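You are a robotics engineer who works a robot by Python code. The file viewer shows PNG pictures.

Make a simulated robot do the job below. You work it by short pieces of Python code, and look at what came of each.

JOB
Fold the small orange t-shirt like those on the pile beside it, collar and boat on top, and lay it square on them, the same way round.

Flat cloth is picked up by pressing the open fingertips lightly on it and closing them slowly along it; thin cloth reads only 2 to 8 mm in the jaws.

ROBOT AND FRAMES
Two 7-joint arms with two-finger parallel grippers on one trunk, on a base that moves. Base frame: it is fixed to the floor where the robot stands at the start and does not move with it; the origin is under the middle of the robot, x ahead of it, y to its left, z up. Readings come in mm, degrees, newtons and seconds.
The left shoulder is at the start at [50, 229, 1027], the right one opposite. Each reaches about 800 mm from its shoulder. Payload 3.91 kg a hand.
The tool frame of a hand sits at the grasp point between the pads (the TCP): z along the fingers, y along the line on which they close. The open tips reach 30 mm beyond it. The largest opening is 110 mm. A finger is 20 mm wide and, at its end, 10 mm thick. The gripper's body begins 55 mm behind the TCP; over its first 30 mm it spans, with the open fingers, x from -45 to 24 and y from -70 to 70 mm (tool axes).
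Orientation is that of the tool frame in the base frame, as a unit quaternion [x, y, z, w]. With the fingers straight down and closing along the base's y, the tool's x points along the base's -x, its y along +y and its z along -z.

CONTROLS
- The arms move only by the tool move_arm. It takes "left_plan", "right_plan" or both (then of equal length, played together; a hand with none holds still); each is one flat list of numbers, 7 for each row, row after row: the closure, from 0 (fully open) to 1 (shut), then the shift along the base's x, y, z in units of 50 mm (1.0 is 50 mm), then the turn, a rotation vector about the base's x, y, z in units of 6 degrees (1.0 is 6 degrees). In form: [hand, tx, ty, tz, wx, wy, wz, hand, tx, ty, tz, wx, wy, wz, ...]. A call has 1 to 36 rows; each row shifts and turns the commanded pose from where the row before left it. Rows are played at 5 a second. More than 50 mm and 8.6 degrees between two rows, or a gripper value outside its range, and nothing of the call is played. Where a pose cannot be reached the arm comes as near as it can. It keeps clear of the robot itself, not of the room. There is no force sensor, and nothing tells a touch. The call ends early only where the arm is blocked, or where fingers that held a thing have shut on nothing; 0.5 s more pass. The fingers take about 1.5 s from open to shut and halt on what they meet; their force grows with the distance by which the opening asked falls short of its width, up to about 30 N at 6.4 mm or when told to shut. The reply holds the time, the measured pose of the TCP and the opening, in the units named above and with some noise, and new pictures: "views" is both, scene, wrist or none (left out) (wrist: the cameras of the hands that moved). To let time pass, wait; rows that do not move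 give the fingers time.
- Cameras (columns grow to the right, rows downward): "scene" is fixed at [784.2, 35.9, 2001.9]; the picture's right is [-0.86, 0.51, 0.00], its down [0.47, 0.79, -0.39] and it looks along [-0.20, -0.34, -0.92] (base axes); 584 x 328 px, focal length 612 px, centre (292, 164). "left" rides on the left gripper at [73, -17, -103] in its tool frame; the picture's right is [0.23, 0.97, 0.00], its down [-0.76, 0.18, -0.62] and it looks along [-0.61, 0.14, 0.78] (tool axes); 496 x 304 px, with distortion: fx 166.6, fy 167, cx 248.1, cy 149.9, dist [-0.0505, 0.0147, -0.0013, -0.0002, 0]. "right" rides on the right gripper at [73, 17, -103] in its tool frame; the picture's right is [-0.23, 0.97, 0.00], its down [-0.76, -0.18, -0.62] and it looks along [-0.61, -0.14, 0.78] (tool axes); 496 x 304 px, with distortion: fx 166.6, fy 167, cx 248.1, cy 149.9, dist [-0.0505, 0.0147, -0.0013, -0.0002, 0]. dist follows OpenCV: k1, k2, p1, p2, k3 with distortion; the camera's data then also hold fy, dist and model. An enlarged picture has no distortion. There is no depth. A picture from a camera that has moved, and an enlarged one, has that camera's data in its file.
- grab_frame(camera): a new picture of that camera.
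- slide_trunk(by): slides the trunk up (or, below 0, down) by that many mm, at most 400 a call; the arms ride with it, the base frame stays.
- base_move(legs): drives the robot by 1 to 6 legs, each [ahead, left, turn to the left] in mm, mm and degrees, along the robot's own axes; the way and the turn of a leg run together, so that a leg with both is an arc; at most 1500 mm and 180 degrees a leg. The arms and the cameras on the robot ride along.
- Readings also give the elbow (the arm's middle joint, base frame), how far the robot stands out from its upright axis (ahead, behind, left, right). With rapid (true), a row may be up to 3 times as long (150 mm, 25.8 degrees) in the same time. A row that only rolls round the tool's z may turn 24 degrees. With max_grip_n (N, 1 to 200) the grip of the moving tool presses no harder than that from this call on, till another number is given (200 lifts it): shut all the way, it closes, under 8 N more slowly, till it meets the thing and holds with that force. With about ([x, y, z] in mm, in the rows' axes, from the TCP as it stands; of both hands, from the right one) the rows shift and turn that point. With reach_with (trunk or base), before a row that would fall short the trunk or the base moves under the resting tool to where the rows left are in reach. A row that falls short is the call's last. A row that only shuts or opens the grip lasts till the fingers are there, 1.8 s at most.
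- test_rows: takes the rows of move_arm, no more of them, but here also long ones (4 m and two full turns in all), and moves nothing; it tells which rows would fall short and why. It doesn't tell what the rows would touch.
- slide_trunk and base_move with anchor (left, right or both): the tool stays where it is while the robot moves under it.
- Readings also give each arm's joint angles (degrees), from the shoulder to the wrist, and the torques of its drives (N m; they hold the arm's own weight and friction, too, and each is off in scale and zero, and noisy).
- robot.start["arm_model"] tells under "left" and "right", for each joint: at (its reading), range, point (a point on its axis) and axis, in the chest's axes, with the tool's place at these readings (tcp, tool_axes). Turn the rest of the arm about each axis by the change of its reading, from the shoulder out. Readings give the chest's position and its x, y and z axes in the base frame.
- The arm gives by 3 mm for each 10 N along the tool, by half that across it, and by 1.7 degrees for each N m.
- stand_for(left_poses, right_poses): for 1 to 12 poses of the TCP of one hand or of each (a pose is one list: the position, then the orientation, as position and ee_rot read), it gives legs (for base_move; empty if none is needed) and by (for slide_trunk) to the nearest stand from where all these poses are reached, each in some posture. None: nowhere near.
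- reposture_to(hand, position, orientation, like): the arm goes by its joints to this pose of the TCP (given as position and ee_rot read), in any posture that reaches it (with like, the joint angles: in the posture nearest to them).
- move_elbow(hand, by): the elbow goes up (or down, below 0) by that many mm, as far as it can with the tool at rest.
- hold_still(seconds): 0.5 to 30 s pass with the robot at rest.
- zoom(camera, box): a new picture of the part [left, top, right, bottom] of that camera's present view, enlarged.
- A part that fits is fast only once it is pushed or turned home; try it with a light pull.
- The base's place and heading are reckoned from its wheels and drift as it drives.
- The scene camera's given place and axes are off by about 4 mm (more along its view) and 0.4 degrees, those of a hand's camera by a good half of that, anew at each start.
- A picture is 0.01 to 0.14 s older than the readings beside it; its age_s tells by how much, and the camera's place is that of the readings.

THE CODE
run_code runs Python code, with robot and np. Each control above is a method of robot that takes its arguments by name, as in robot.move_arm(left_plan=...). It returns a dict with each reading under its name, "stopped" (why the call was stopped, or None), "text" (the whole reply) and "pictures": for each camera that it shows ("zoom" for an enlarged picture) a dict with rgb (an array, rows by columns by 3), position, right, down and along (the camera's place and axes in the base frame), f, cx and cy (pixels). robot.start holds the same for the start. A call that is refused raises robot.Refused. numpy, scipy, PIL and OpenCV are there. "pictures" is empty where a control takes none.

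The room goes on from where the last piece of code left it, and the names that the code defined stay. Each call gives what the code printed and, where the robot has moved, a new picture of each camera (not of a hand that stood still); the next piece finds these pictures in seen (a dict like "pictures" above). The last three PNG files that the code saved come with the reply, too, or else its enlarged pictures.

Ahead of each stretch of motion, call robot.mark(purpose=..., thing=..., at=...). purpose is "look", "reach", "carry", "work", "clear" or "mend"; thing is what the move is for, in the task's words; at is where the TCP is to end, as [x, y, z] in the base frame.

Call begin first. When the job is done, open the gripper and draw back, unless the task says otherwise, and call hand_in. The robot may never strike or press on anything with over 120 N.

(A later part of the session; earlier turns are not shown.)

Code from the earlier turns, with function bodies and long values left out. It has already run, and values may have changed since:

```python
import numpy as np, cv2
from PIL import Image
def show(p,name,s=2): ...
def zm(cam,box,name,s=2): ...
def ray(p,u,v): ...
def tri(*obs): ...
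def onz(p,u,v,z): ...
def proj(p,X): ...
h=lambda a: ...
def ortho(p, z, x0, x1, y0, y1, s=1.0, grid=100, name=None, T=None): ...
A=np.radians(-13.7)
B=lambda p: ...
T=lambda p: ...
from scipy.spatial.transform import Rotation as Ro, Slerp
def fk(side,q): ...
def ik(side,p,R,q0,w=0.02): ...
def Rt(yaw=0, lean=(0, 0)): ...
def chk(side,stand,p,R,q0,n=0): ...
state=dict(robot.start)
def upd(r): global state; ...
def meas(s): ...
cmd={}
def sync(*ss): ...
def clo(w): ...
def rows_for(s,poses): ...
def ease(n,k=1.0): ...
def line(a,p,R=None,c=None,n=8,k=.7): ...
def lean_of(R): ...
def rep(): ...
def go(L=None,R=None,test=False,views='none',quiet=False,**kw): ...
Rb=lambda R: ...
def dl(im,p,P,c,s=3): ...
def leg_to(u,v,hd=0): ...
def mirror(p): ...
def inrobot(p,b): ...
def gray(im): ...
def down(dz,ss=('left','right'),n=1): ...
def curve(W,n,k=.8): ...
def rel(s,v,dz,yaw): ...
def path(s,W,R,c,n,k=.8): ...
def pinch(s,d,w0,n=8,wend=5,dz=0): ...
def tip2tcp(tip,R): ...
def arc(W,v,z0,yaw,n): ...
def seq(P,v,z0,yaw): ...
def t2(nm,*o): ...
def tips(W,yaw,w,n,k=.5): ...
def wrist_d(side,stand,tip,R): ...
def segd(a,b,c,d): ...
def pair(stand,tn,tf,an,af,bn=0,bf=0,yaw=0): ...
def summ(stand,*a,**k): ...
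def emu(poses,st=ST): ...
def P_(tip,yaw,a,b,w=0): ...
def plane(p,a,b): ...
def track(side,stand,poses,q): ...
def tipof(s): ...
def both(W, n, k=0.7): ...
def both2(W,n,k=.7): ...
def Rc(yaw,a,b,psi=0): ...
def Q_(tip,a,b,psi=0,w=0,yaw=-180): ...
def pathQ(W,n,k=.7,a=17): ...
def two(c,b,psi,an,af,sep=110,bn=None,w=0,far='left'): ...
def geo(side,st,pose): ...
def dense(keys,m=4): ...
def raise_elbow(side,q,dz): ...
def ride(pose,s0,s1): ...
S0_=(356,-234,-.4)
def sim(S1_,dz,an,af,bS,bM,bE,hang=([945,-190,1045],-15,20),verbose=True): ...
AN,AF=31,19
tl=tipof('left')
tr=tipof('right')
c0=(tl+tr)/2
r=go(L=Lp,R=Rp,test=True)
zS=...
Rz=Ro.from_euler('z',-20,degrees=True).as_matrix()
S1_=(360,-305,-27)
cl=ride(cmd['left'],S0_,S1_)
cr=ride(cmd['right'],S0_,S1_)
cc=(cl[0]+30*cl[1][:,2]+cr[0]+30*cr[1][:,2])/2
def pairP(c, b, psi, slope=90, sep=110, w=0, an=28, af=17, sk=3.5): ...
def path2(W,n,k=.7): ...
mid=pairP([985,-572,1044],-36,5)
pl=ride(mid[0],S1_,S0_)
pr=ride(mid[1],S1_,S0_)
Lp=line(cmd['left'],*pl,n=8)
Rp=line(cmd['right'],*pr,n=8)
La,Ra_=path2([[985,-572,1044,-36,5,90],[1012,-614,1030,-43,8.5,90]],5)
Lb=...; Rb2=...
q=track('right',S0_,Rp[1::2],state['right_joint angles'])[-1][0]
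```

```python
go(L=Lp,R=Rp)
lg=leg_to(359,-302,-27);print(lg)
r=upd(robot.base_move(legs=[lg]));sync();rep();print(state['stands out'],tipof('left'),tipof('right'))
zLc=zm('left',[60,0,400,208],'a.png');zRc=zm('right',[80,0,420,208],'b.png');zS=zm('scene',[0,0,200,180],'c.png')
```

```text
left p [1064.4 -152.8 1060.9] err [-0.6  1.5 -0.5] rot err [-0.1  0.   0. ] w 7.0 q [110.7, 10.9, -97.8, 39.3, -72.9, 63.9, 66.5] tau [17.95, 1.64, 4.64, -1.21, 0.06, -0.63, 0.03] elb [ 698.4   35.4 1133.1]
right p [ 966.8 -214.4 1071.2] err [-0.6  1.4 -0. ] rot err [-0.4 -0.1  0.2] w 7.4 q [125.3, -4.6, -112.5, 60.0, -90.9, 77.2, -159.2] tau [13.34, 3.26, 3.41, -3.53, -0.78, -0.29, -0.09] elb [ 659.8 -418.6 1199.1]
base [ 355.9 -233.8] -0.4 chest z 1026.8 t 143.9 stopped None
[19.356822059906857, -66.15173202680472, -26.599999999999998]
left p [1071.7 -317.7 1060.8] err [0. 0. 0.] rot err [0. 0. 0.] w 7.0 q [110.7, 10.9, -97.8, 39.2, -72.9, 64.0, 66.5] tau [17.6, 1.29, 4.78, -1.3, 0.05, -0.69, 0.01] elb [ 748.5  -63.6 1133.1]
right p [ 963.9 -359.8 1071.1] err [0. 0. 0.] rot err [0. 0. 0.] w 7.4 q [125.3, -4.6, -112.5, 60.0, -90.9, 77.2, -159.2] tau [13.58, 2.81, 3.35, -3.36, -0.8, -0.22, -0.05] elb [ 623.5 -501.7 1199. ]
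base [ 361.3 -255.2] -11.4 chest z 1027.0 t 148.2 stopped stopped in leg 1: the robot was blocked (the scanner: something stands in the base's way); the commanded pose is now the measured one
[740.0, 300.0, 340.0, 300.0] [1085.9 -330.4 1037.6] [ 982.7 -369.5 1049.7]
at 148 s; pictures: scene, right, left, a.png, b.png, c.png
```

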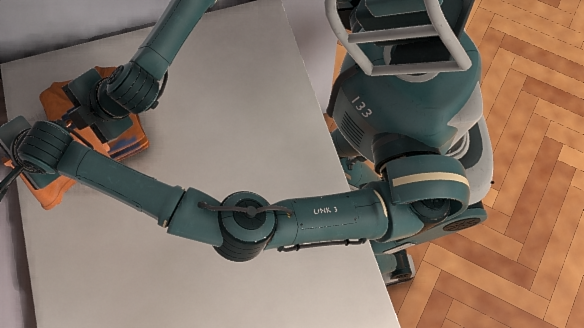

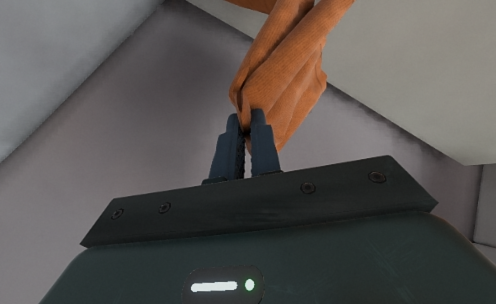

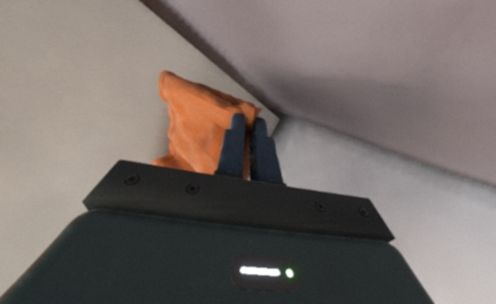

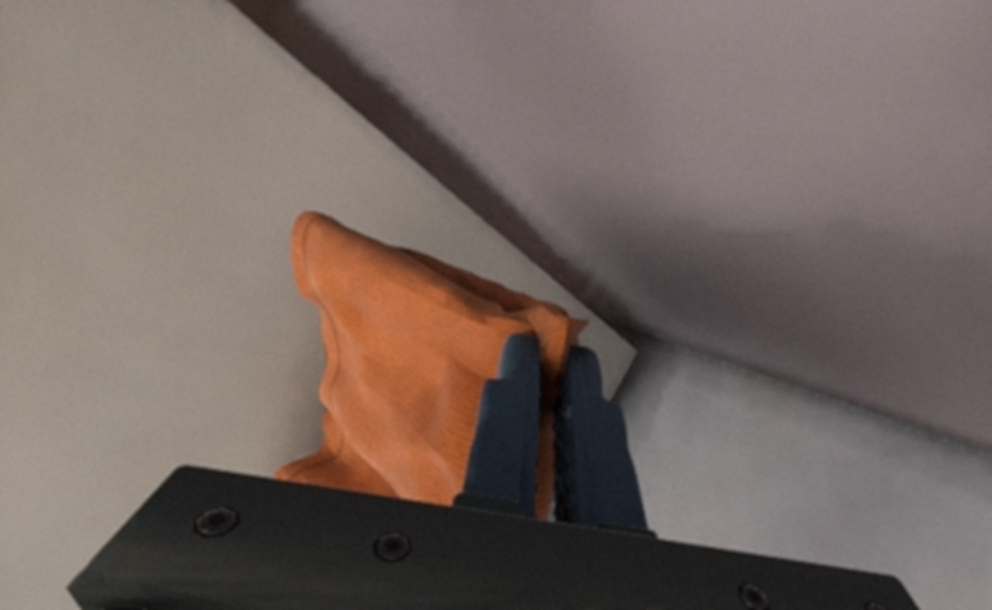

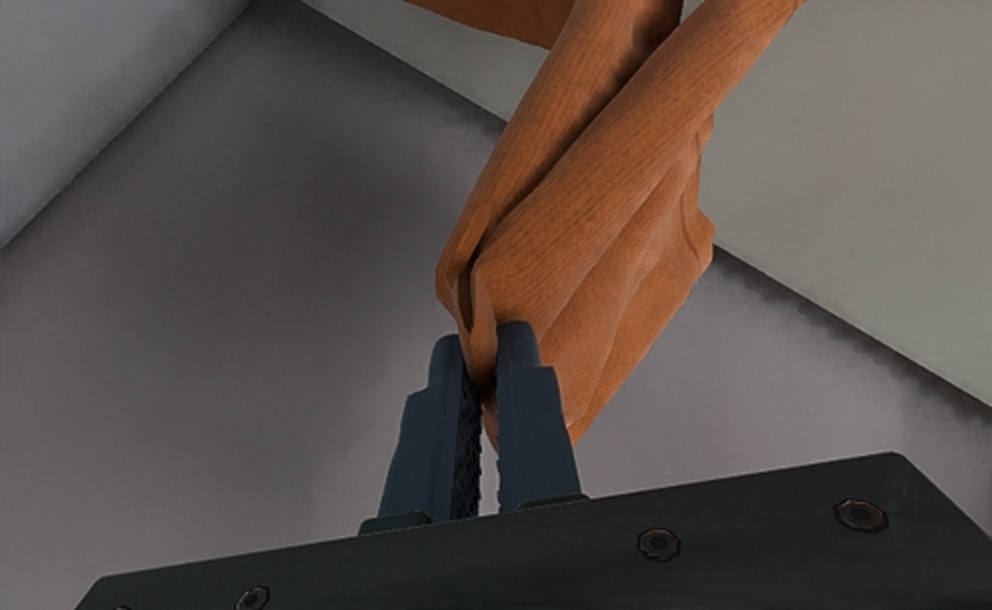

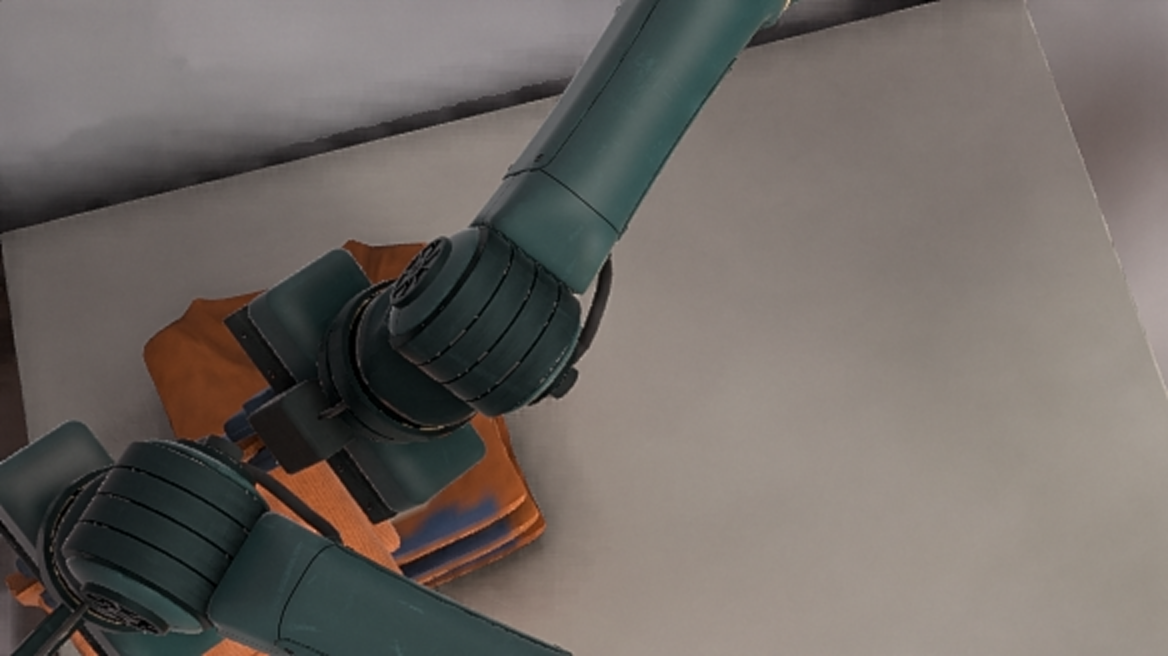

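```python
print(r['text'])
z=zm('scene',[290,60,470,260],'a.png')
im=cv2.resize(z['rgb'],None,fx=2,fy=2,interpolation=cv2.INTER_CUBIC);Image.fromarray(np.clip(255*(im/255.)**0.6,0,255).astype(np.uint8)).save('a.png')
z2_=zm('scene',[310,100,407,200],'b.png')
im=cv2.resize(z2_['rgb'],None,fx=2,fy=2,interpolation=cv2.INTER_CUBIC);Image.fromarray(np.clip(255*(im/255.)**0.55,0,255).astype(np.uint8)).save('b.png')
z3_=zm('scene',[330,150,584,328],'c.png')
```

```text
time: 148.2
left_position: [966.0, -562.5, 1060.8]
left_ee_rot: [0.936, 0.104, 0.158, 0.297]
left_gripper_width: 7.0
left_joint angles: [110.7, 10.9, -97.8, 39.2, -72.9, 64.0, 66.5]
left_joint torques: [17.6, 1.29, 4.78, -1.3, 0.05, -0.69, 0.01]
left_elbow: [712.1, -239.1, 1133.1]
right_position: [851.3, -577.9, 1071.1]
right_ee_rot: [-0.132, 0.916, -0.287, 0.248]
right_gripper_width: 7.4
right_joint angles: [125.3, -4.6, -112.5, 60.0, -90.9, 77.2, -159.2]
right_joint torques: [13.58, 2.81, 3.35, -3.36, -0.8, -0.22, -0.05]
right_elbow: [486.9, -635.1, 1199.0]
trunk travel left (down, up): [-247.0, 256.0]
robot x, y, heading: [290.6, -333.5, -25.1]
stands out: [740.0, 300.0, 340.0, 300.0]
chest position: [290.8, -336.1, 1027.0]
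chest axes: [[0.9039, -0.4277, -0.0001], [0.4277, 0.9039, 0.0], [0.0001, 0.0, 1.0]]
stopped in leg 1: the robot was blocked (the scanner: something stands in the base's way); the commanded pose is now the measured one
at 148 s; pictures: a.png, b.png, c.png
```

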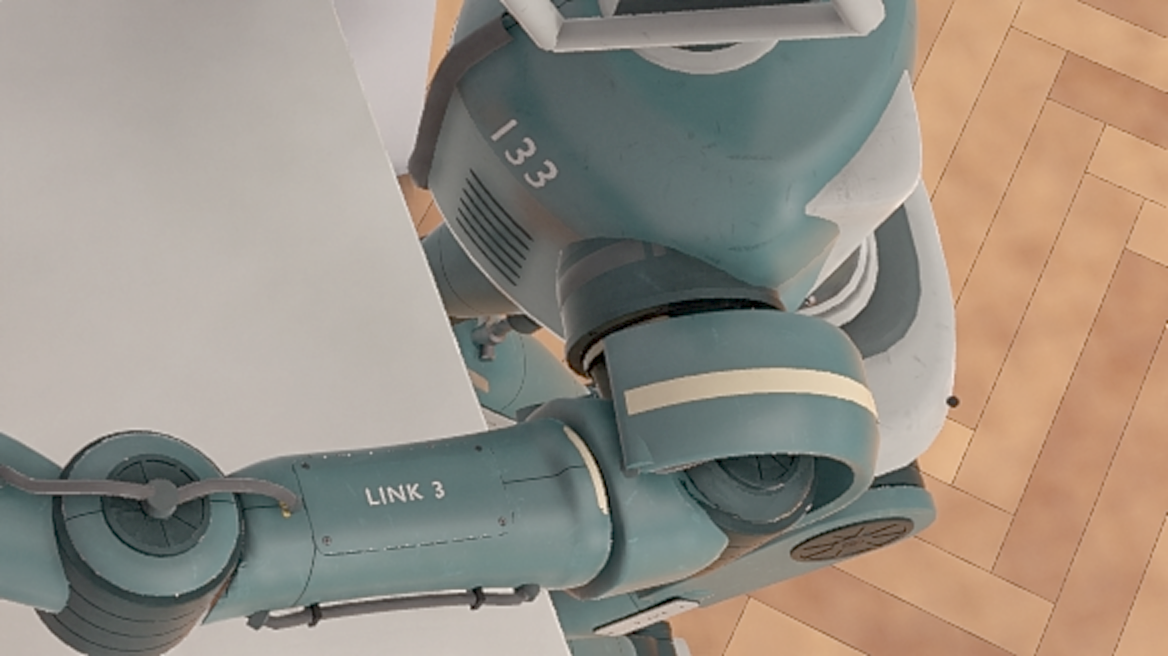

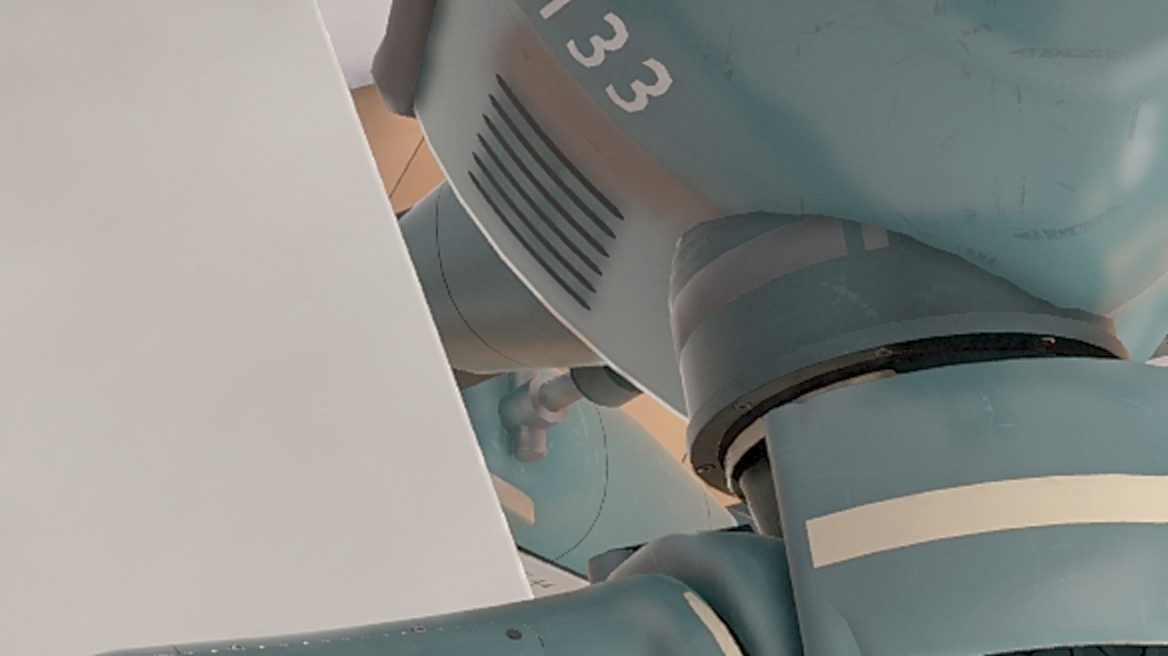

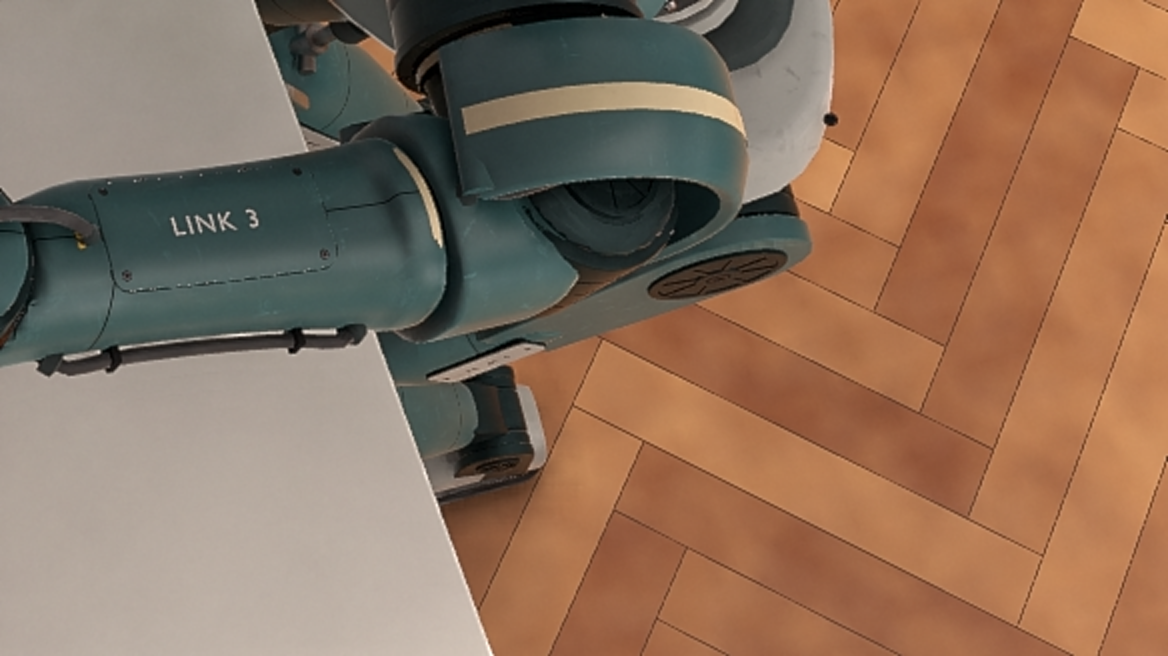

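```python
def track(side,stand,poses,q):
    Rh=Ro.from_euler('z',stand[2],degrees=True).as_matrix();c=np.array([stand[0],stand[1],stand[3] if len(stand)>3 else 1027.]);out=[]
    for p,R,_ in poses:
        q,e=ik(side,Rh.T@(p-c),Rh.T@R,np.array(q,float));out.append((q.copy(),e,fk(side,q)[2][3]@Rh.T+c))
    return out
def here():
    b=state['robot x, y, heading'];c=T([b[0],b[1],0]);return (c[0],c[1],b[2]-np.degrees(A),state['chest position'][2])
def ride(pose,s0,s1):
    Rh=Ro.from_euler('z',s1[2]-s0[2],degrees=True).as_matrix();z0=s0[3] if len(s0)>3 else 1027;z1=s1[3] if len(s1)>3 else 1027
    return [Rh@(pose[0]-[s0[0],s0[1],z0])+[s1[0],s1[1],z1],Rh@pose[1],pose[2]]
KEY=[[1012,-614,1030,-43,8.5,90],[1008,-588,998,-40,8.5,80],[1000,-535,955,-32,8.5,55],[991,-475,900,-22,8.5,30],[984,-430,845,-14,8.5,5]]
for S in((350,-305,-27,1127),(340,-315,-26,1127),(330,-325,-26,1127),(345,-340,-22,1127),(345,-375,-17,1127),(355,-400,-11,1127)):
  for an,af in((28,17),(32,22)):
    K=[pairP(k[:3],k[3],k[4],k[5],an=an,af=af) for k in KEY]
    l=track('left',S,dense([ride(cmd['left'],here(),S)]+[k[0] for k in K],2),state['left_joint angles'])
    r_=track('right',S,dense([ride(cmd['right'],here(),S)]+[k[1] for k in K],2),state['right_joint angles'])
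    print(S,an,af,'errL',round(max(x[1] for x in l)),'q4L',round(min(x[0][3] for x in l)),'errR',round(max(x[1] for x in r_)),'q4R',round(min(x[0][3] for x in r_)),'q2R',round(min(x[0][1] for x in r_)),'q7R',round(min(x[0][6] for x in r_)),'elb',round(min(x[2][1] for x in r_)))
```

```text
(350, -305, -27, 1127) 28 17 errL 0 q4L 31 errR 0 q4R 58 q2R -16 q7R -159 elb -621
(350, -305, -27, 1127) 32 22 errL 0 q4L 38 errR 0 q4R 61 q2R -14 q7R -159 elb -635
(340, -315, -26, 1127) 28 17 errL 0 q4L 24 errR 0 q4R 55 q2R -17 q7R -159 elb -624
(340, -315, -26, 1127) 32 22 errL 0 q4L 34 errR 0 q4R 60 q2R -15 q7R -159 elb -635
(330, -325, -26, 1127) 28 17 errL 0 q4L 20 errR 0 q4R 48 q2R -20 q7R -159 elb -629
(330, -325, -26, 1127) 32 22 errL 0 q4L 32 errR 0 q4R 54 q2R -18 q7R -159 elb -634
(345, -340, -22, 1127) 28 17 errL 0 q4L 26 errR 0 q4R 60 q2R -15 q7R -159 elb -647
(345, -340, -22, 1127) 32 22 errL 0 q4L 36 errR 0 q4R 61 q2R -13 q7R -159 elb -660
(345, -375, -17, 1127) 28 17 errL 0 q4L 23 errR 0 q4R 61 q2R -13 q7R -159 elb -672
(345, -375, -17, 1127) 32 22 errL 0 q4L 35 errR 0 q4R 61 q2R -12 q7R -159 elb -684
(355, -400, -11, 1127) 28 17 errL 0 q4L 18 errR 0 q4R 61 q2R -8 q7R -159 elb -698
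(355, -400, -11, 1127) 32 22 errL 0 q4L 32 errR 0 q4R 61 q2R -7 q7R -159 elb -709
at 148 s; pictures: none, as the robot has not moved
```

```python
r=upd(robot.slide_trunk(by=100));sync();rep()
if not r['stopped']:
    lg=leg_to(338,-313,-26);print(lg)
    r=upd(robot.base_move(legs=[lg]));sync();rep();print(state['stands out'],tipof('left'),tipof('right'))
zLc=zm('left',[60,0,400,208],'a.png');zRc=zm('right',[80,0,420,208],'b.png');zS=zm('scene',[0,0,200,180],'c.png')
```

```text
left p [1072.3 -317.5 1159.3] err [0. 0. 0.] rot err [0. 0. 0.] w 7.0 q [110.8, 10.9, -98.4, 39.2, -72.3, 63.8, 66.4] tau [18.06, 0.9, 5.09, -1.41, 0.15, -0.61, -0.05] elb [ 748.5  -63.5 1233. ]
right p [ 964.2 -359.9 1169.9] err [0. 0. 0.] rot err [0. 0. 0.] w 7.4 q [125.3, -4.5, -112.4, 60.1, -90.9, 77.2, -159.2] tau [14.15, 2.73, 3.61, -3.54, -0.7, -0.07, -0.06] elb [ 623.6 -501.5 1298. ]
base [ 361.4 -255.2] -11.4 chest z 1126.4 t 150.2 stopped None
[-3.6452784745151523, -62.459961230603994, -14.599999999999998]
left p [1068.9 -341.1 1160.5] err [0. 0. 0.] rot err [0. 0. 0.] w 7.0 q [110.9, 10.8, -98.4, 39.1, -72.3, 63.8, 66.4] tau [17.5, 1.43, 4.77, -1.22, 0.03, -0.69, 0.0] elb [ 751.   -79.3 1234. ]
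right p [ 959.8 -380.7 1171.2] err [0. 0. 0.] rot err [0. 0. 0.] w 7.4 q [125.3, -4.5, -112.4, 60.0, -90.9, 77.2, -159.3] tau [13.67, 2.84, 3.42, -3.5, -0.78, -0.22, -0.01] elb [ 616.1 -513.9 1298. ]
base [ 359.9 -258.9] -12.8 chest z 1126.6 t 152.8 stopped stopped in leg 1: the robot was blocked (the scanner: something stands in the base's way); the commanded pose is now the measured one
[740.0, 300.0, 340.0, 300.0] [1082.7 -354.2 1137.3] [ 978.2 -390.8 1149.8]
at 153 s; pictures: scene, right, left, a.png, b.png, c.png
```

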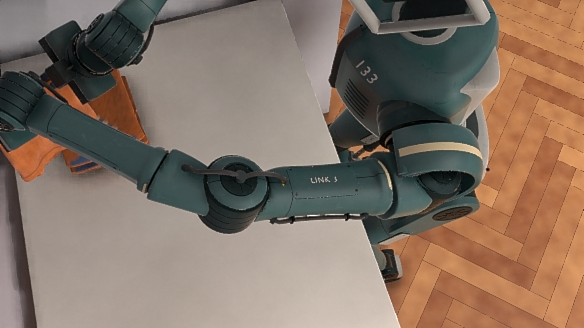

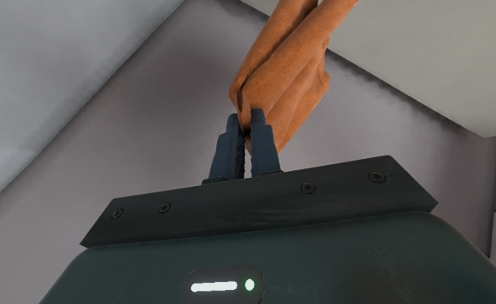

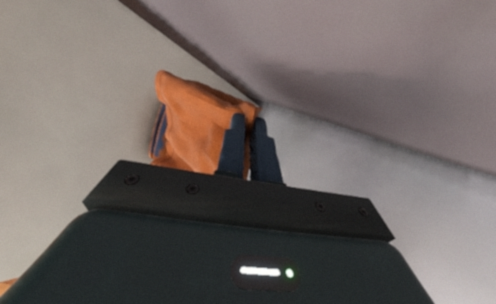

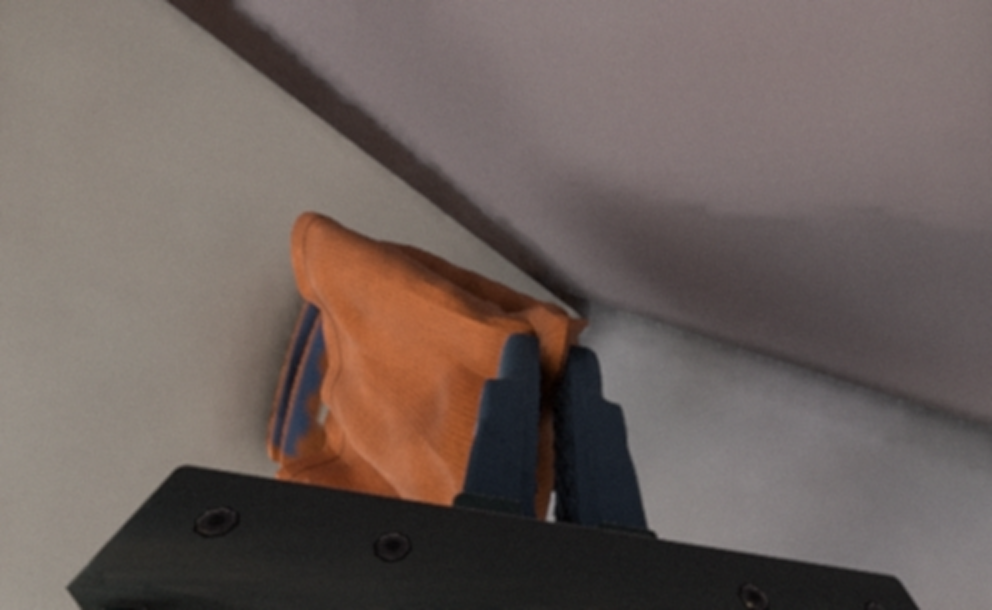

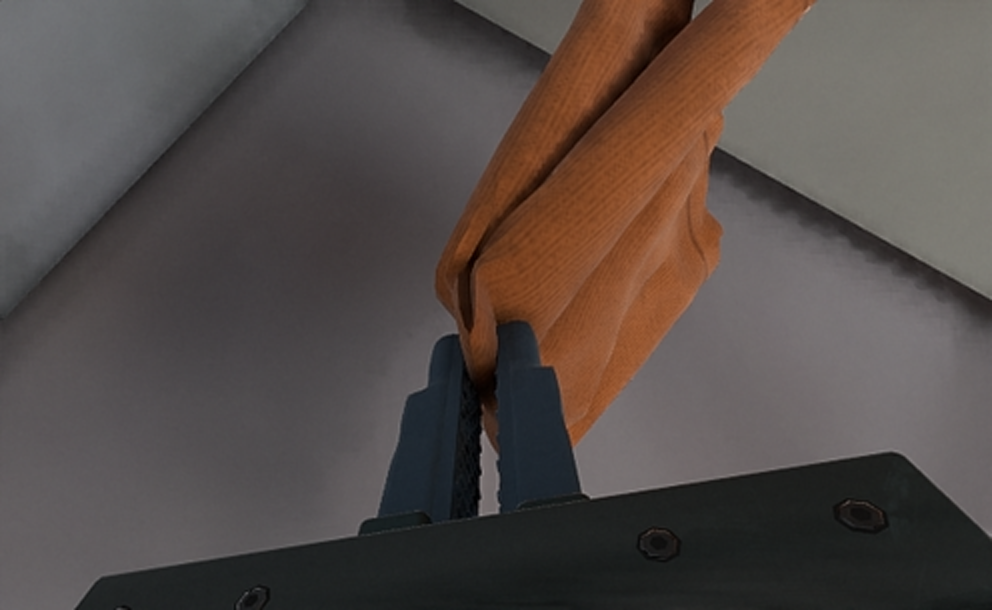

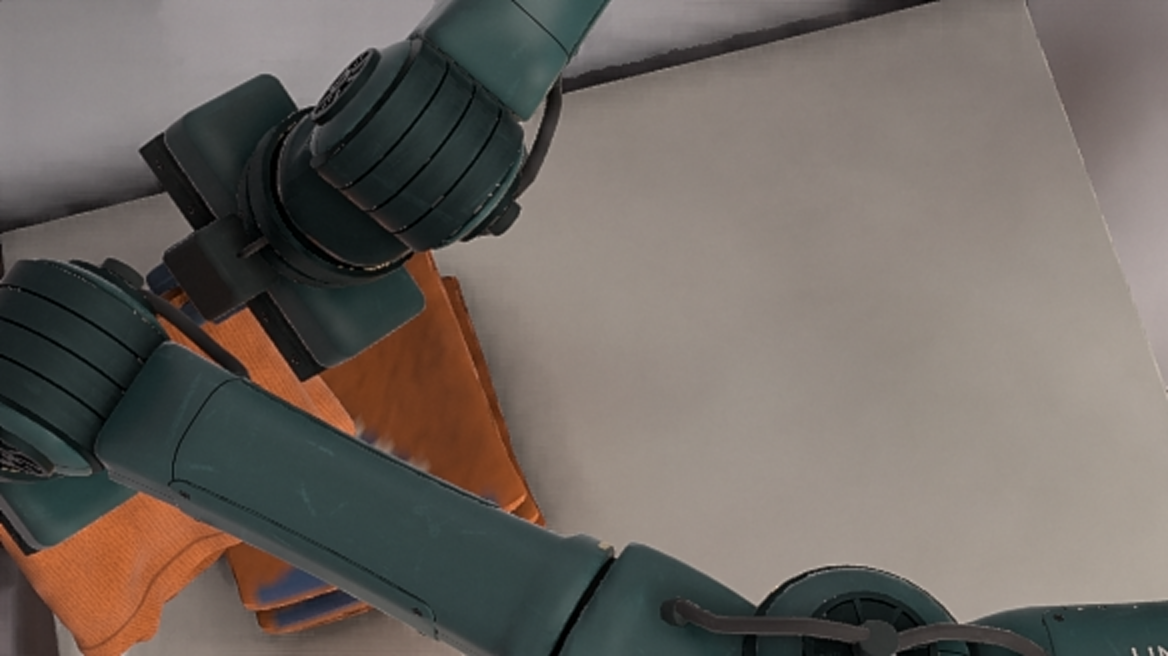

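```python
for S in((320,-325,-26,1127),(320,-340,-24,1127),(320,-310,-28,1127),(305,-335,-26,1127),(340,-260,-30,1127),(340,-250,-35,1127),(360,-259,-12.8,1127)):
  for an,af in((34,24),(40,30)):
    K=[pairP(k[:3],k[3],k[4],k[5],an=an,af=af) for k in KEY]
    l=track('left',S,dense([ride(cmd['left'],here(),S)]+[k[0] for k in K],2),state['left_joint angles'])
    r_=track('right',S,dense([ride(cmd['right'],here(),S)]+[k[1] for k in K],2),state['right_joint angles'])
    print(S,an,af,'errL',round(max(x[1] for x in l)),'q4L',round(min(x[0][3] for x in l)),'errR',round(max(x[1] for x in r_)),'q4R',round(min(x[0][3] for x in r_)),'q2R',round(min(x[0][1] for x in r_)),'q7R',round(min(x[0][6] for x in r_)),'elb',round(min(x[2][1] for x in r_)))
```

```text
(320, -325, -26, 1127) 34 24 errL 0 q4L 28 errR 0 q4R 53 q2R -18 q7R -159 elb -635
(320, -325, -26, 1127) 40 30 errL 0 q4L 37 errR 0 q4R 60 q2R -15 q7R -159 elb -652
(320, -340, -24, 1127) 34 24 errL 0 q4L 29 errR 0 q4R 54 q2R -18 q7R -159 elb -645
(320, -340, -24, 1127) 40 30 errL 0 q4L 37 errR 0 q4R 61 q2R -15 q7R -159 elb -665
(320, -310, -28, 1127) 34 24 errL 0 q4L 28 errR 0 q4R 51 q2R -19 q7R -159 elb -624
(320, -310, -28, 1127) 40 30 errL 0 q4L 36 errR 0 q4R 58 q2R -16 q7R -159 elb -639
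(305, -335, -26, 1127) 34 24 errL 0 q4L 19 errR 0 q4R 44 q2R -21 q7R -159 elb -641
(305, -335, -26, 1127) 40 30 errL 0 q4L 32 errR 0 q4R 52 q2R -19 q7R -159 elb -647
(340, -260, -30, 1127) 34 24 errL 0 q4L 18 errR 0 q4R 59 q2R -12 q7R -159 elb -603
(340, -260, -30, 1127) 40 30 errL 0 q4L 29 errR 0 q4R 61 q2R -9 q7R -159 elb -623
(340, -250, -35, 1127) 34 24 errL 0 q4L 34 errR 0 q4R 49 q2R -18 q7R -165 elb -584
(340, -250, -35, 1127) 40 30 errL 0 q4L 37 errR 0 q4R 57 q2R -14 q7R -159 elb -598
(360, -259, -12.8, 1127) 34 24 errL 46 q4L 8 errR 0 q4R 61 q2R -4 q7R -159 elb -666
(360, -259, -12.8, 1127) 40 30 errL 41 q4L 13 errR 0 q4R 61 q2R -4 q7R -159 elb -684
at 153 s; pictures: none, as the robot has not moved
```

```python
def leg_between(s0,s1):
    th=np.radians(s1[2]-s0[2]);d=Ro.from_euler('z',-np.radians(s0[2])-th/2).apply([s1[0]-s0[0],s1[1]-s0[1],0])*((th/2)/np.sin(th/2) if abs(th)>1e-4 else 1)
    return [float(d[0]),float(d[1]),float(np.degrees(th))]
h0=here();m=(322,h0[1],h0[2]);legs=[leg_between(h0,m),leg_between(m,(322,-305,-28))];print(legs)
r=upd(robot.base_move(legs=legs));sync();rep();print(state['stands out'],tipof('left'),tipof('right'))
```

```text
[[-36.92373667377431, -8.388867151942138, 0.0], [16.1033482600478, -43.30059857244835, -15.200000000000003]]
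left p [ 984.8 -570.2 1160.6] err [0. 0. 0.] rot err [0. 0. 0.] w 7.0 q [110.9, 10.9, -98.4, 39.1, -72.3, 63.8, 66.5] tau [17.31, 0.98, 4.4, -1.42, 0.0, -0.67, 0.0] elb [ 747.6 -233.7 1234. ]
right p [ 869.1 -580.  1171. ] err [0. 0. 0.] rot err [0. 0. 0.] w 7.4 q [125.3, -4.6, -112.4, 60.0, -90.9, 77.2, -159.3] tau [13.83, 3.29, 3.51, -3.17, -0.76, -0.25, -0.01] elb [ 502.7 -617.6 1297.9]
base [ 321.5 -308.3] -28.2 chest z 1126.5 t 155.4 stopped None
[740.0, 300.0, 340.0, 300.0] [ 994.6 -586.4 1137.4] [ 884.2 -594.6 1149.7]
at 155 s; pictures: scene, right, left
```

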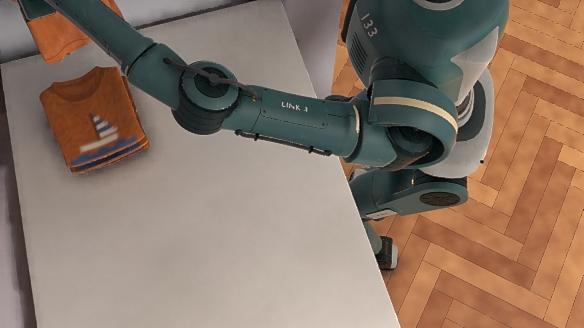

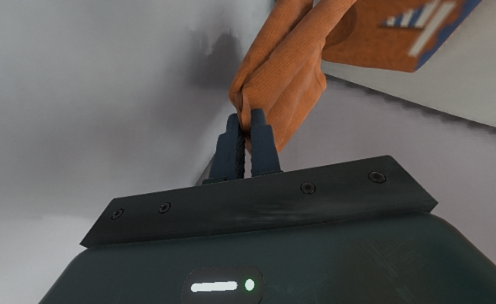

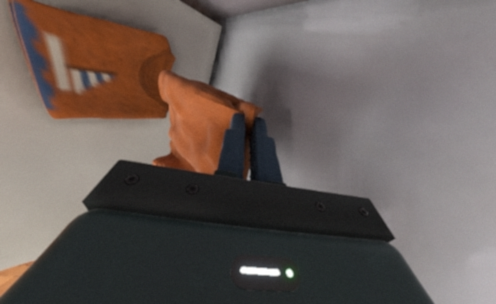

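```python
La_=seen['left'];Ra2=seen['right']
zLp=zm('left',[0,0,240,147],'a.png')
a=ortho(zLp,811,850,1130,-680,-370,2,grid=50,T=B);b=ortho(Ra2,815,850,1130,-680,-370,2,grid=50,T=B)
zS=zm('scene',[0,0,200,180],'c.png');c=ortho(zS,812,850,1130,-680,-370,2,grid=50,T=B)
Image.fromarray(np.vstack([np.hstack([a,b]),np.hstack([c,c*0])])).save('b.png')
```

```text
at 158 s; pictures: a.png, c.png, b.png
```

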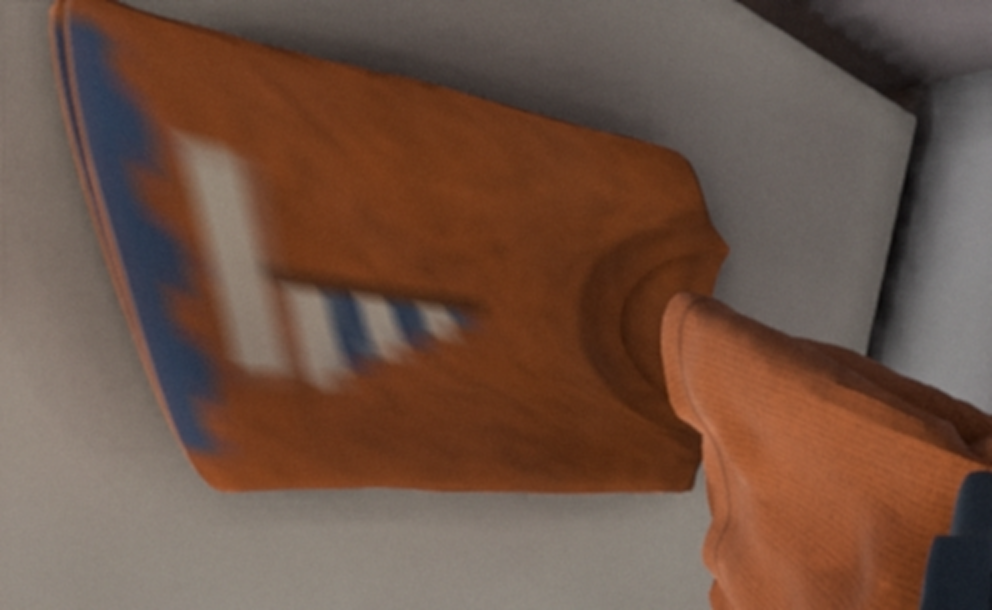

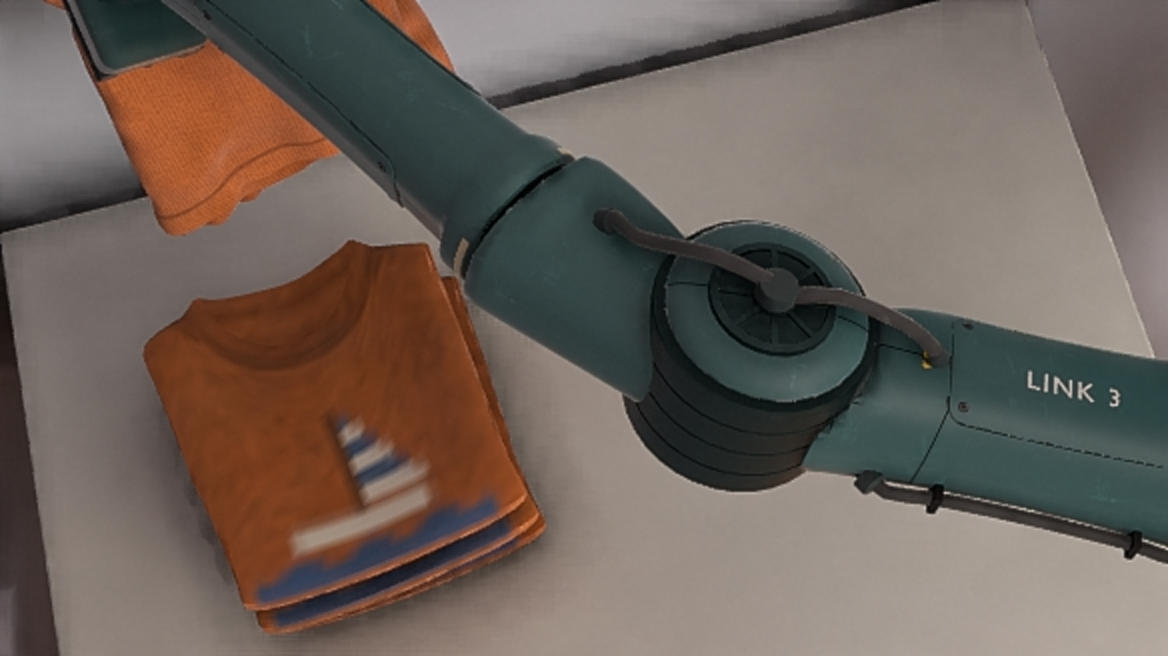

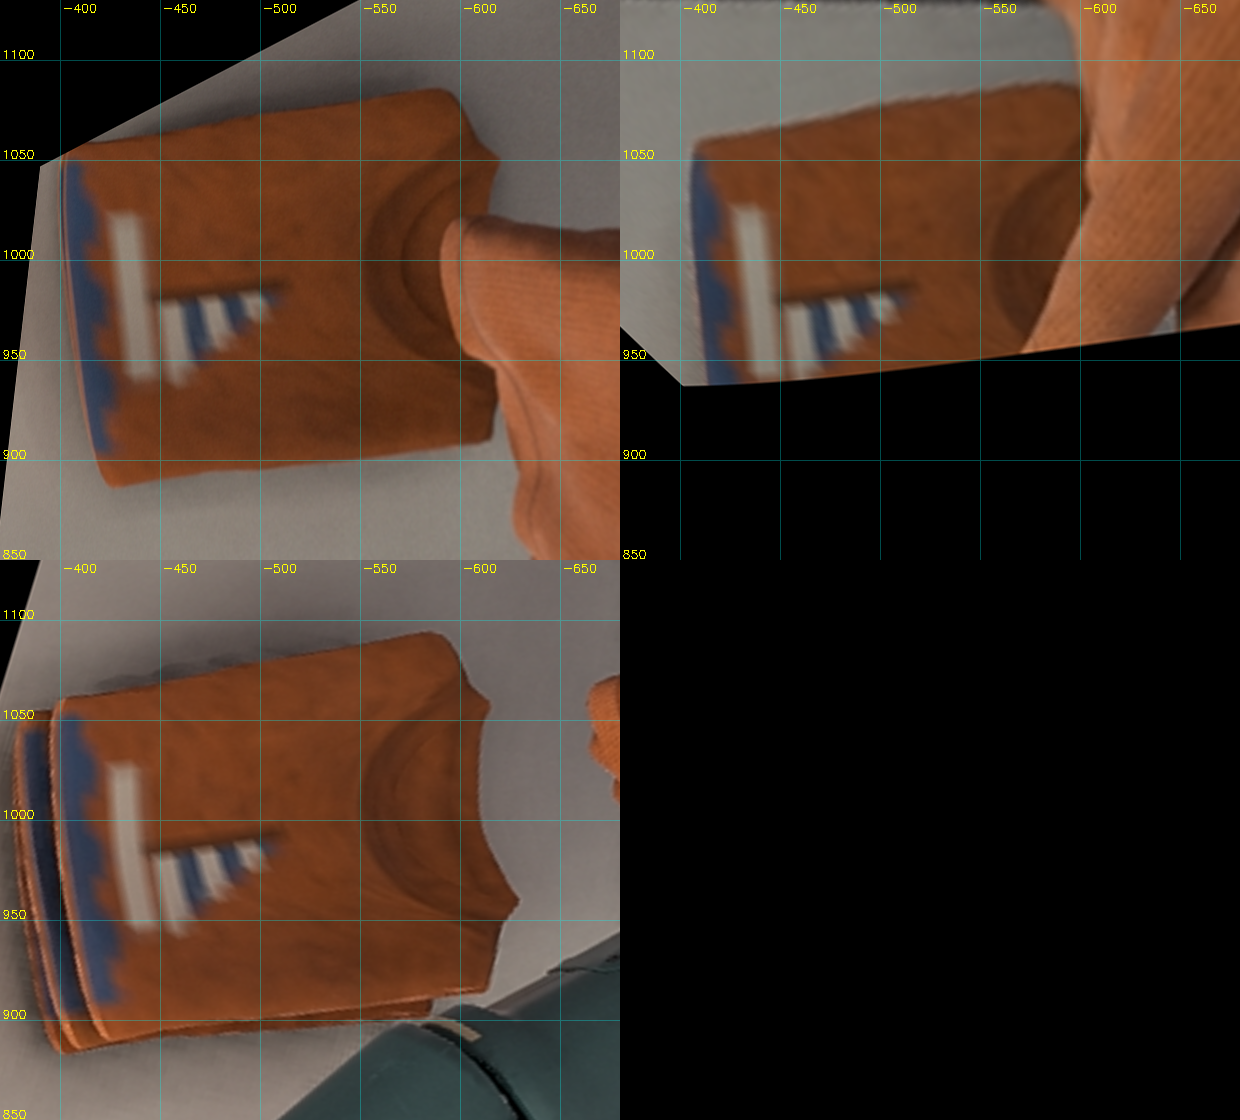

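```python
t2('hem far corner',(zLp,680,297),(zS,166,229))
t2('hem far inner',(zLp,674,415),(zS,226,221))
print(tipof('left'),tipof('right'))
def path2(W,n,k=.7,**kw):
    o=[pairP(p[:3],p[3],p[4],p[5],**kw) for p in curve(W,n,k)];return [x[0] for x in o],[x[1] for x in o]
for an,af in((30,20),(32,22),(34,24)):
    Sx=pairP([1008,-628,1035],-48,8,an=an,af=af)
    La=line(cmd['left'],*Sx[0],n=8);Ra_=line(cmd['right'],*Sx[1],n=8)
    Lb,Rb2=path2([[1008,-628,1035,-48,8,90],[1004,-598,1000,-44,8,80],[996,-540,955,-34,8,55],[988,-478,900,-24,8,30],[981,-430,845,-15,8,5]],14,an=an,af=af)
    print(an,af);go(L=La+Lb,R=Ra_+Rb2,test=True)
    print(min(x[2][1] for x in track('right',here(),(Ra_+Rb2)[::3],state['right_joint angles'])))
```

```text
hem far corner [1022.  -553.6  971.8] [4.3, 4.3]
hem far inner [ 986.  -549.9  977.7] [9.5, 9.5]
[ 994.6 -586.4 1137.4] [ 884.2 -594.6 1149.7]
30 20
every row is in reach
-617.417736816133
32 22
every row is in reach
-618.0874753615648
34 24
every row is in reach
-621.7361293721827
at 158 s; pictures: scene
```

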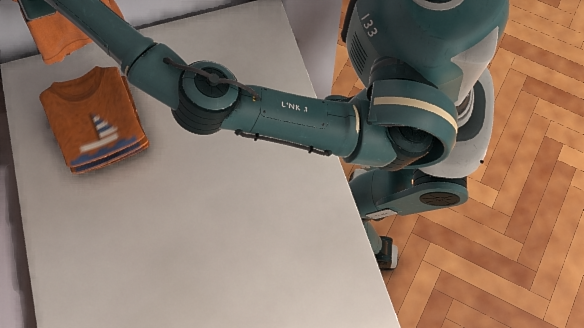

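```python
for an,af,vS in((32,22,-675),(34,24,-675),(32,22,-665),(34,24,-665),(34,24,-655)):
    uS=981+(-430-vS)*.138
    Sx=pairP([uS,vS,1020],-55,8,an=an,af=af)
    La=line(cmd['left'],*Sx[0],n=9);Ra_=line(cmd['right'],*Sx[1],n=9)
    La2,Ra3=path2([[uS,vS,1020,-55,8,90],[uS,vS,982,-55,8,90]],3,an=an,af=af)
    Lb,Rb2=path2([[uS,vS,982,-55,8,90],[1006,-612,968,-47,8,70],[996,-540,935,-34,8,45],[988,-478,885,-24,8,22],[982,-438,845,-16,8,5]],16,an=an,af=af)
    print(an,af,vS);go(L=La+La2+Lb,R=Ra_+Ra3+Rb2,test=True)
    print(min(x[2][1] for x in track('right',here(),(Ra_+Ra3+Rb2)[::3],state['right_joint angles'])))
```

```text
32 22 -675
left hand would fall short: row 8, 9 (row 8: the arm is stretched; short by 16.0 mm and 2.0 degrees; another posture of the arm reaches the last pose; with reach_with the robot looks for a place from which the rows are in reach)
-624.1542437474386
34 24 -675
left hand would fall short: row 8, 9 (row 8: the arm is stretched; short by 8.0 mm and 1.0 degrees; another posture of the arm reaches the last pose; with reach_with the robot looks for a place from which the rows are in reach)
-629.6386895864528
32 22 -665
left hand would fall short: row 11 (row 11: the arm is stretched; short by 17.0 mm and 0.0 degrees; another posture of the arm reaches the last pose; with reach_with the robot looks for a place from which the rows are in reach)
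-622.1324400852473
34 24 -665
every row is in reach
-625.861538031153
34 24 -655
every row is in reach
-623.1318189040978
at 158 s; pictures: scene
```

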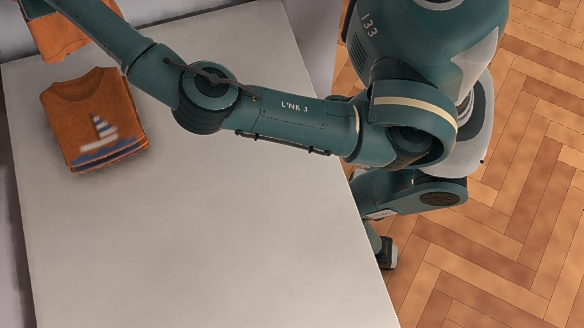

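```python
kw=dict(an=34,af=24)
Sx=pairP([1012,-660,1003],-55,8,**kw)
La=line(cmd['left'],*Sx[0],n=11);Ra_=line(cmd['right'],*Sx[1],n=11)
r=go(L=La,R=Ra_,test=True)
if 'every row' in r['text']:
    robot.mark(purpose='carry',thing='folded t-shirt, onto the pile',at=list(B([970,-430,872])))
    go(L=La,R=Ra_);print(state['stands out'])
    zLc=zm('left',[0,0,300,184],'a.png');zRc=zm('right',[180,0,496,194],'b.png');zS=zm('scene',[0,0,200,180],'c.png')
```

```text
every row is in reach
left p [1050.8 -631.4 1014.5] err [-0.4  0.4  1.6] rot err [ 0.1  0.1 -0.1] w 6.7 q [89.9, 1.5, -95.8, 22.0, -76.2, 29.9, 64.1] tau [18.33, 1.07, 3.74, -0.29, 0.19, -0.82, 0.02] elb [ 742.7 -289.4 1124. ]
right p [ 937.8 -649.8 1023. ] err [-0.3  0.  -0.1] rot err [ 0.1 -0.2 -0.1] w 7.2 q [106.9, -6.8, -127.2, 56.1, -120.3, 58.8, -151.1] tau [15.75, 0.9, 3.14, -3.56, -0.79, 0.14, -0.08] elb [ 543.4 -629.2 1204.1]
base [ 321.4 -308.5] -28.2 chest z 1126.5 t 160.9 stopped None
[830.0, 300.0, 300.0, 300.0]
at 162 s; pictures: scene, right, left, a.png, b.png, c.png
```

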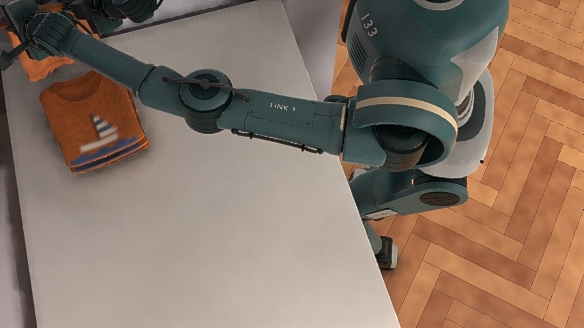

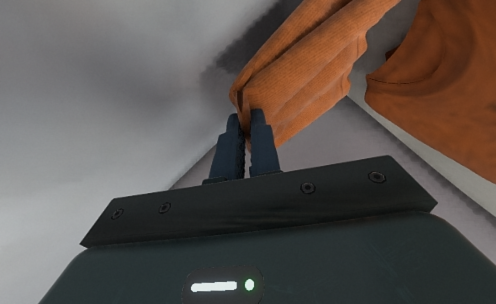

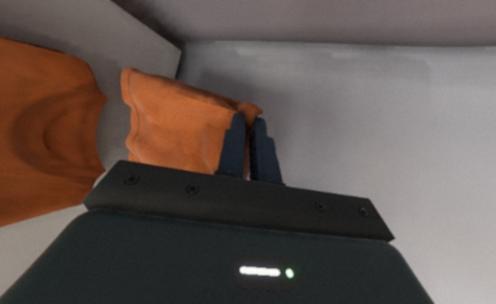

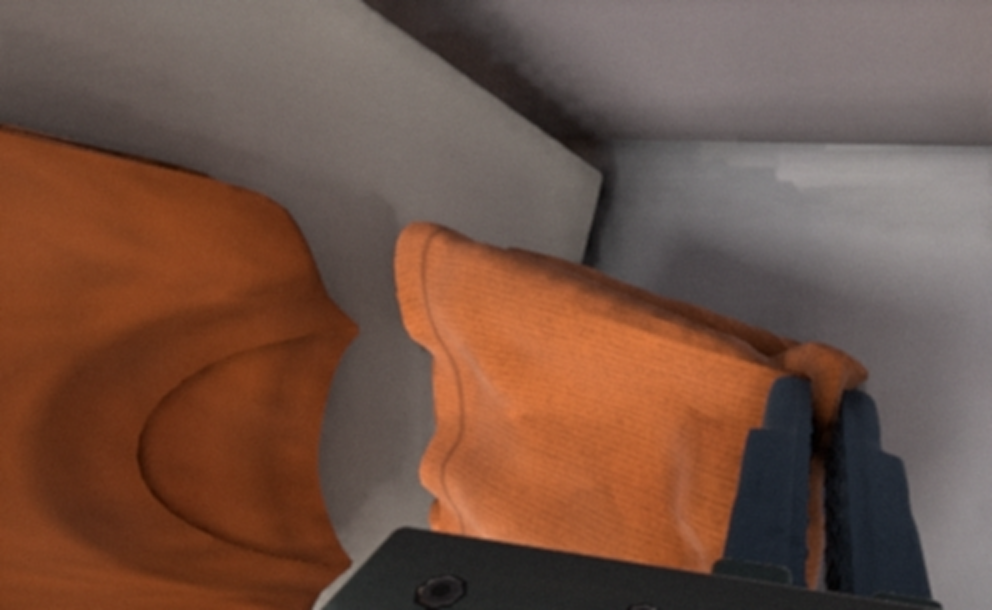

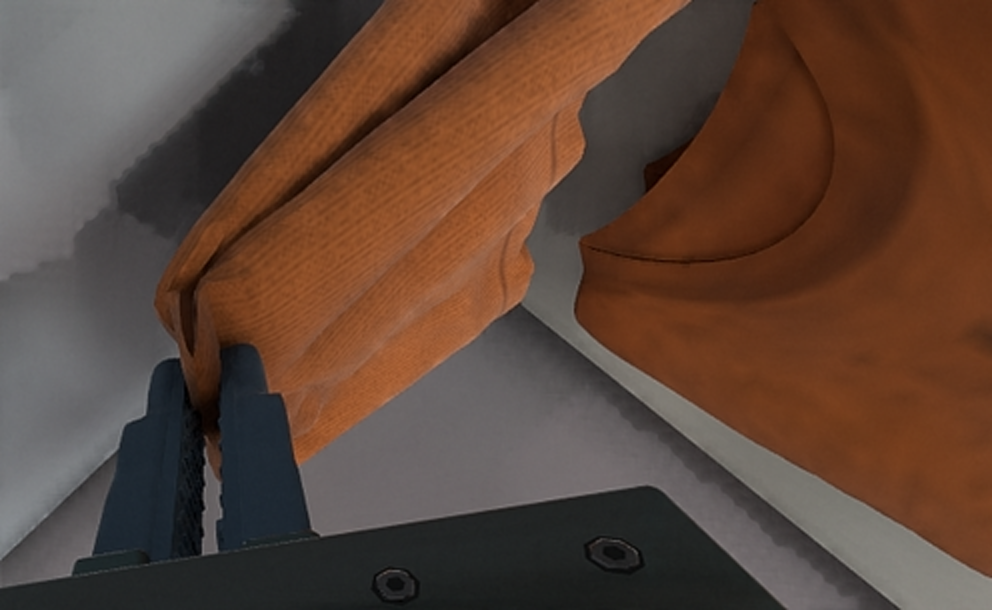

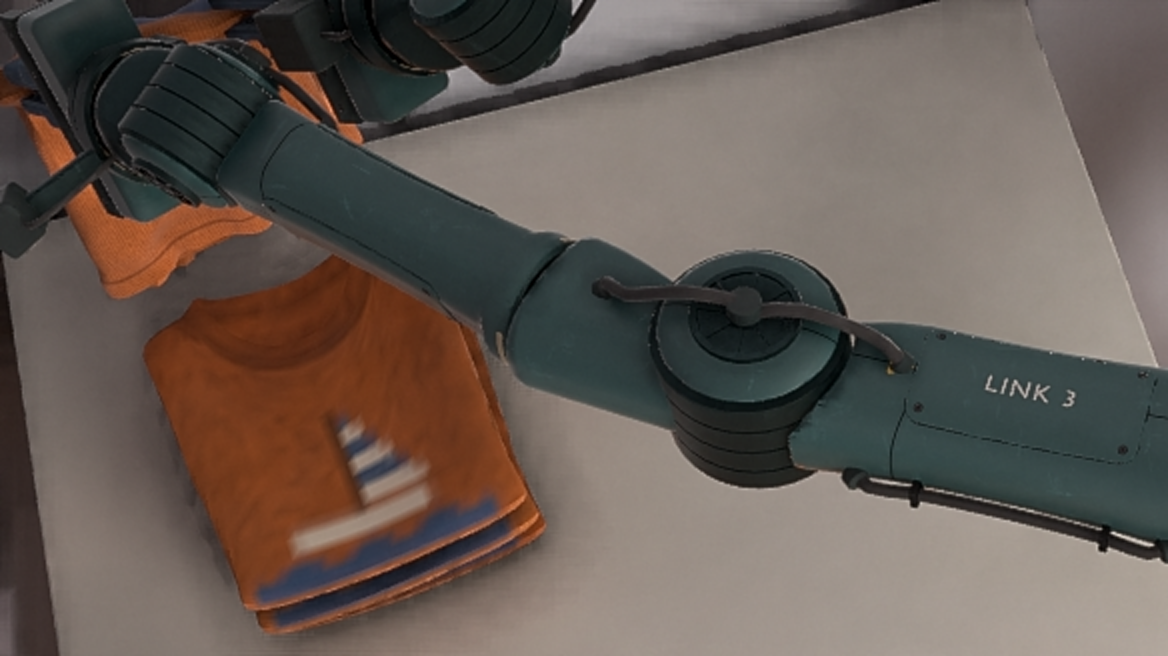

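```python
t2('hem far corner L-S',(zLc,408,226),(zS,106,291))
t2('hem far corner L-R',(zLc,408,226),(zRc,520,303))
t2('hem far corner R-S',(zS,106,291),(zRc,520,303))
t2('hem mid bump L-R',(zLc,421,472),(zRc,584,148))
t2('pile far collar tip L-R',(zLc,358,328),(zRc,581,239))
t2('pile far collar tip L-S',(zLc,358,328),(zS,194,300))
```

```text
hem far corner L-S [1091.7 -607.1  857.4] [5.2, 5.2]
hem far corner L-R [1091.8 -624.9  826.9] [1.9, 1.9]
hem far corner R-S [1105.7 -628.4  819.9] [2.4, 2.4]
hem mid bump L-R [ 998.7 -646.6  827.9] [4.3, 4.3]
pile far collar tip L-R [1050.8 -623.8  811.2] [4.0, 4.0]
pile far collar tip L-S [1053.4 -612.3  820.9] [4.7, 4.7]
at 162 s; pictures: none, as the robot has not moved
```

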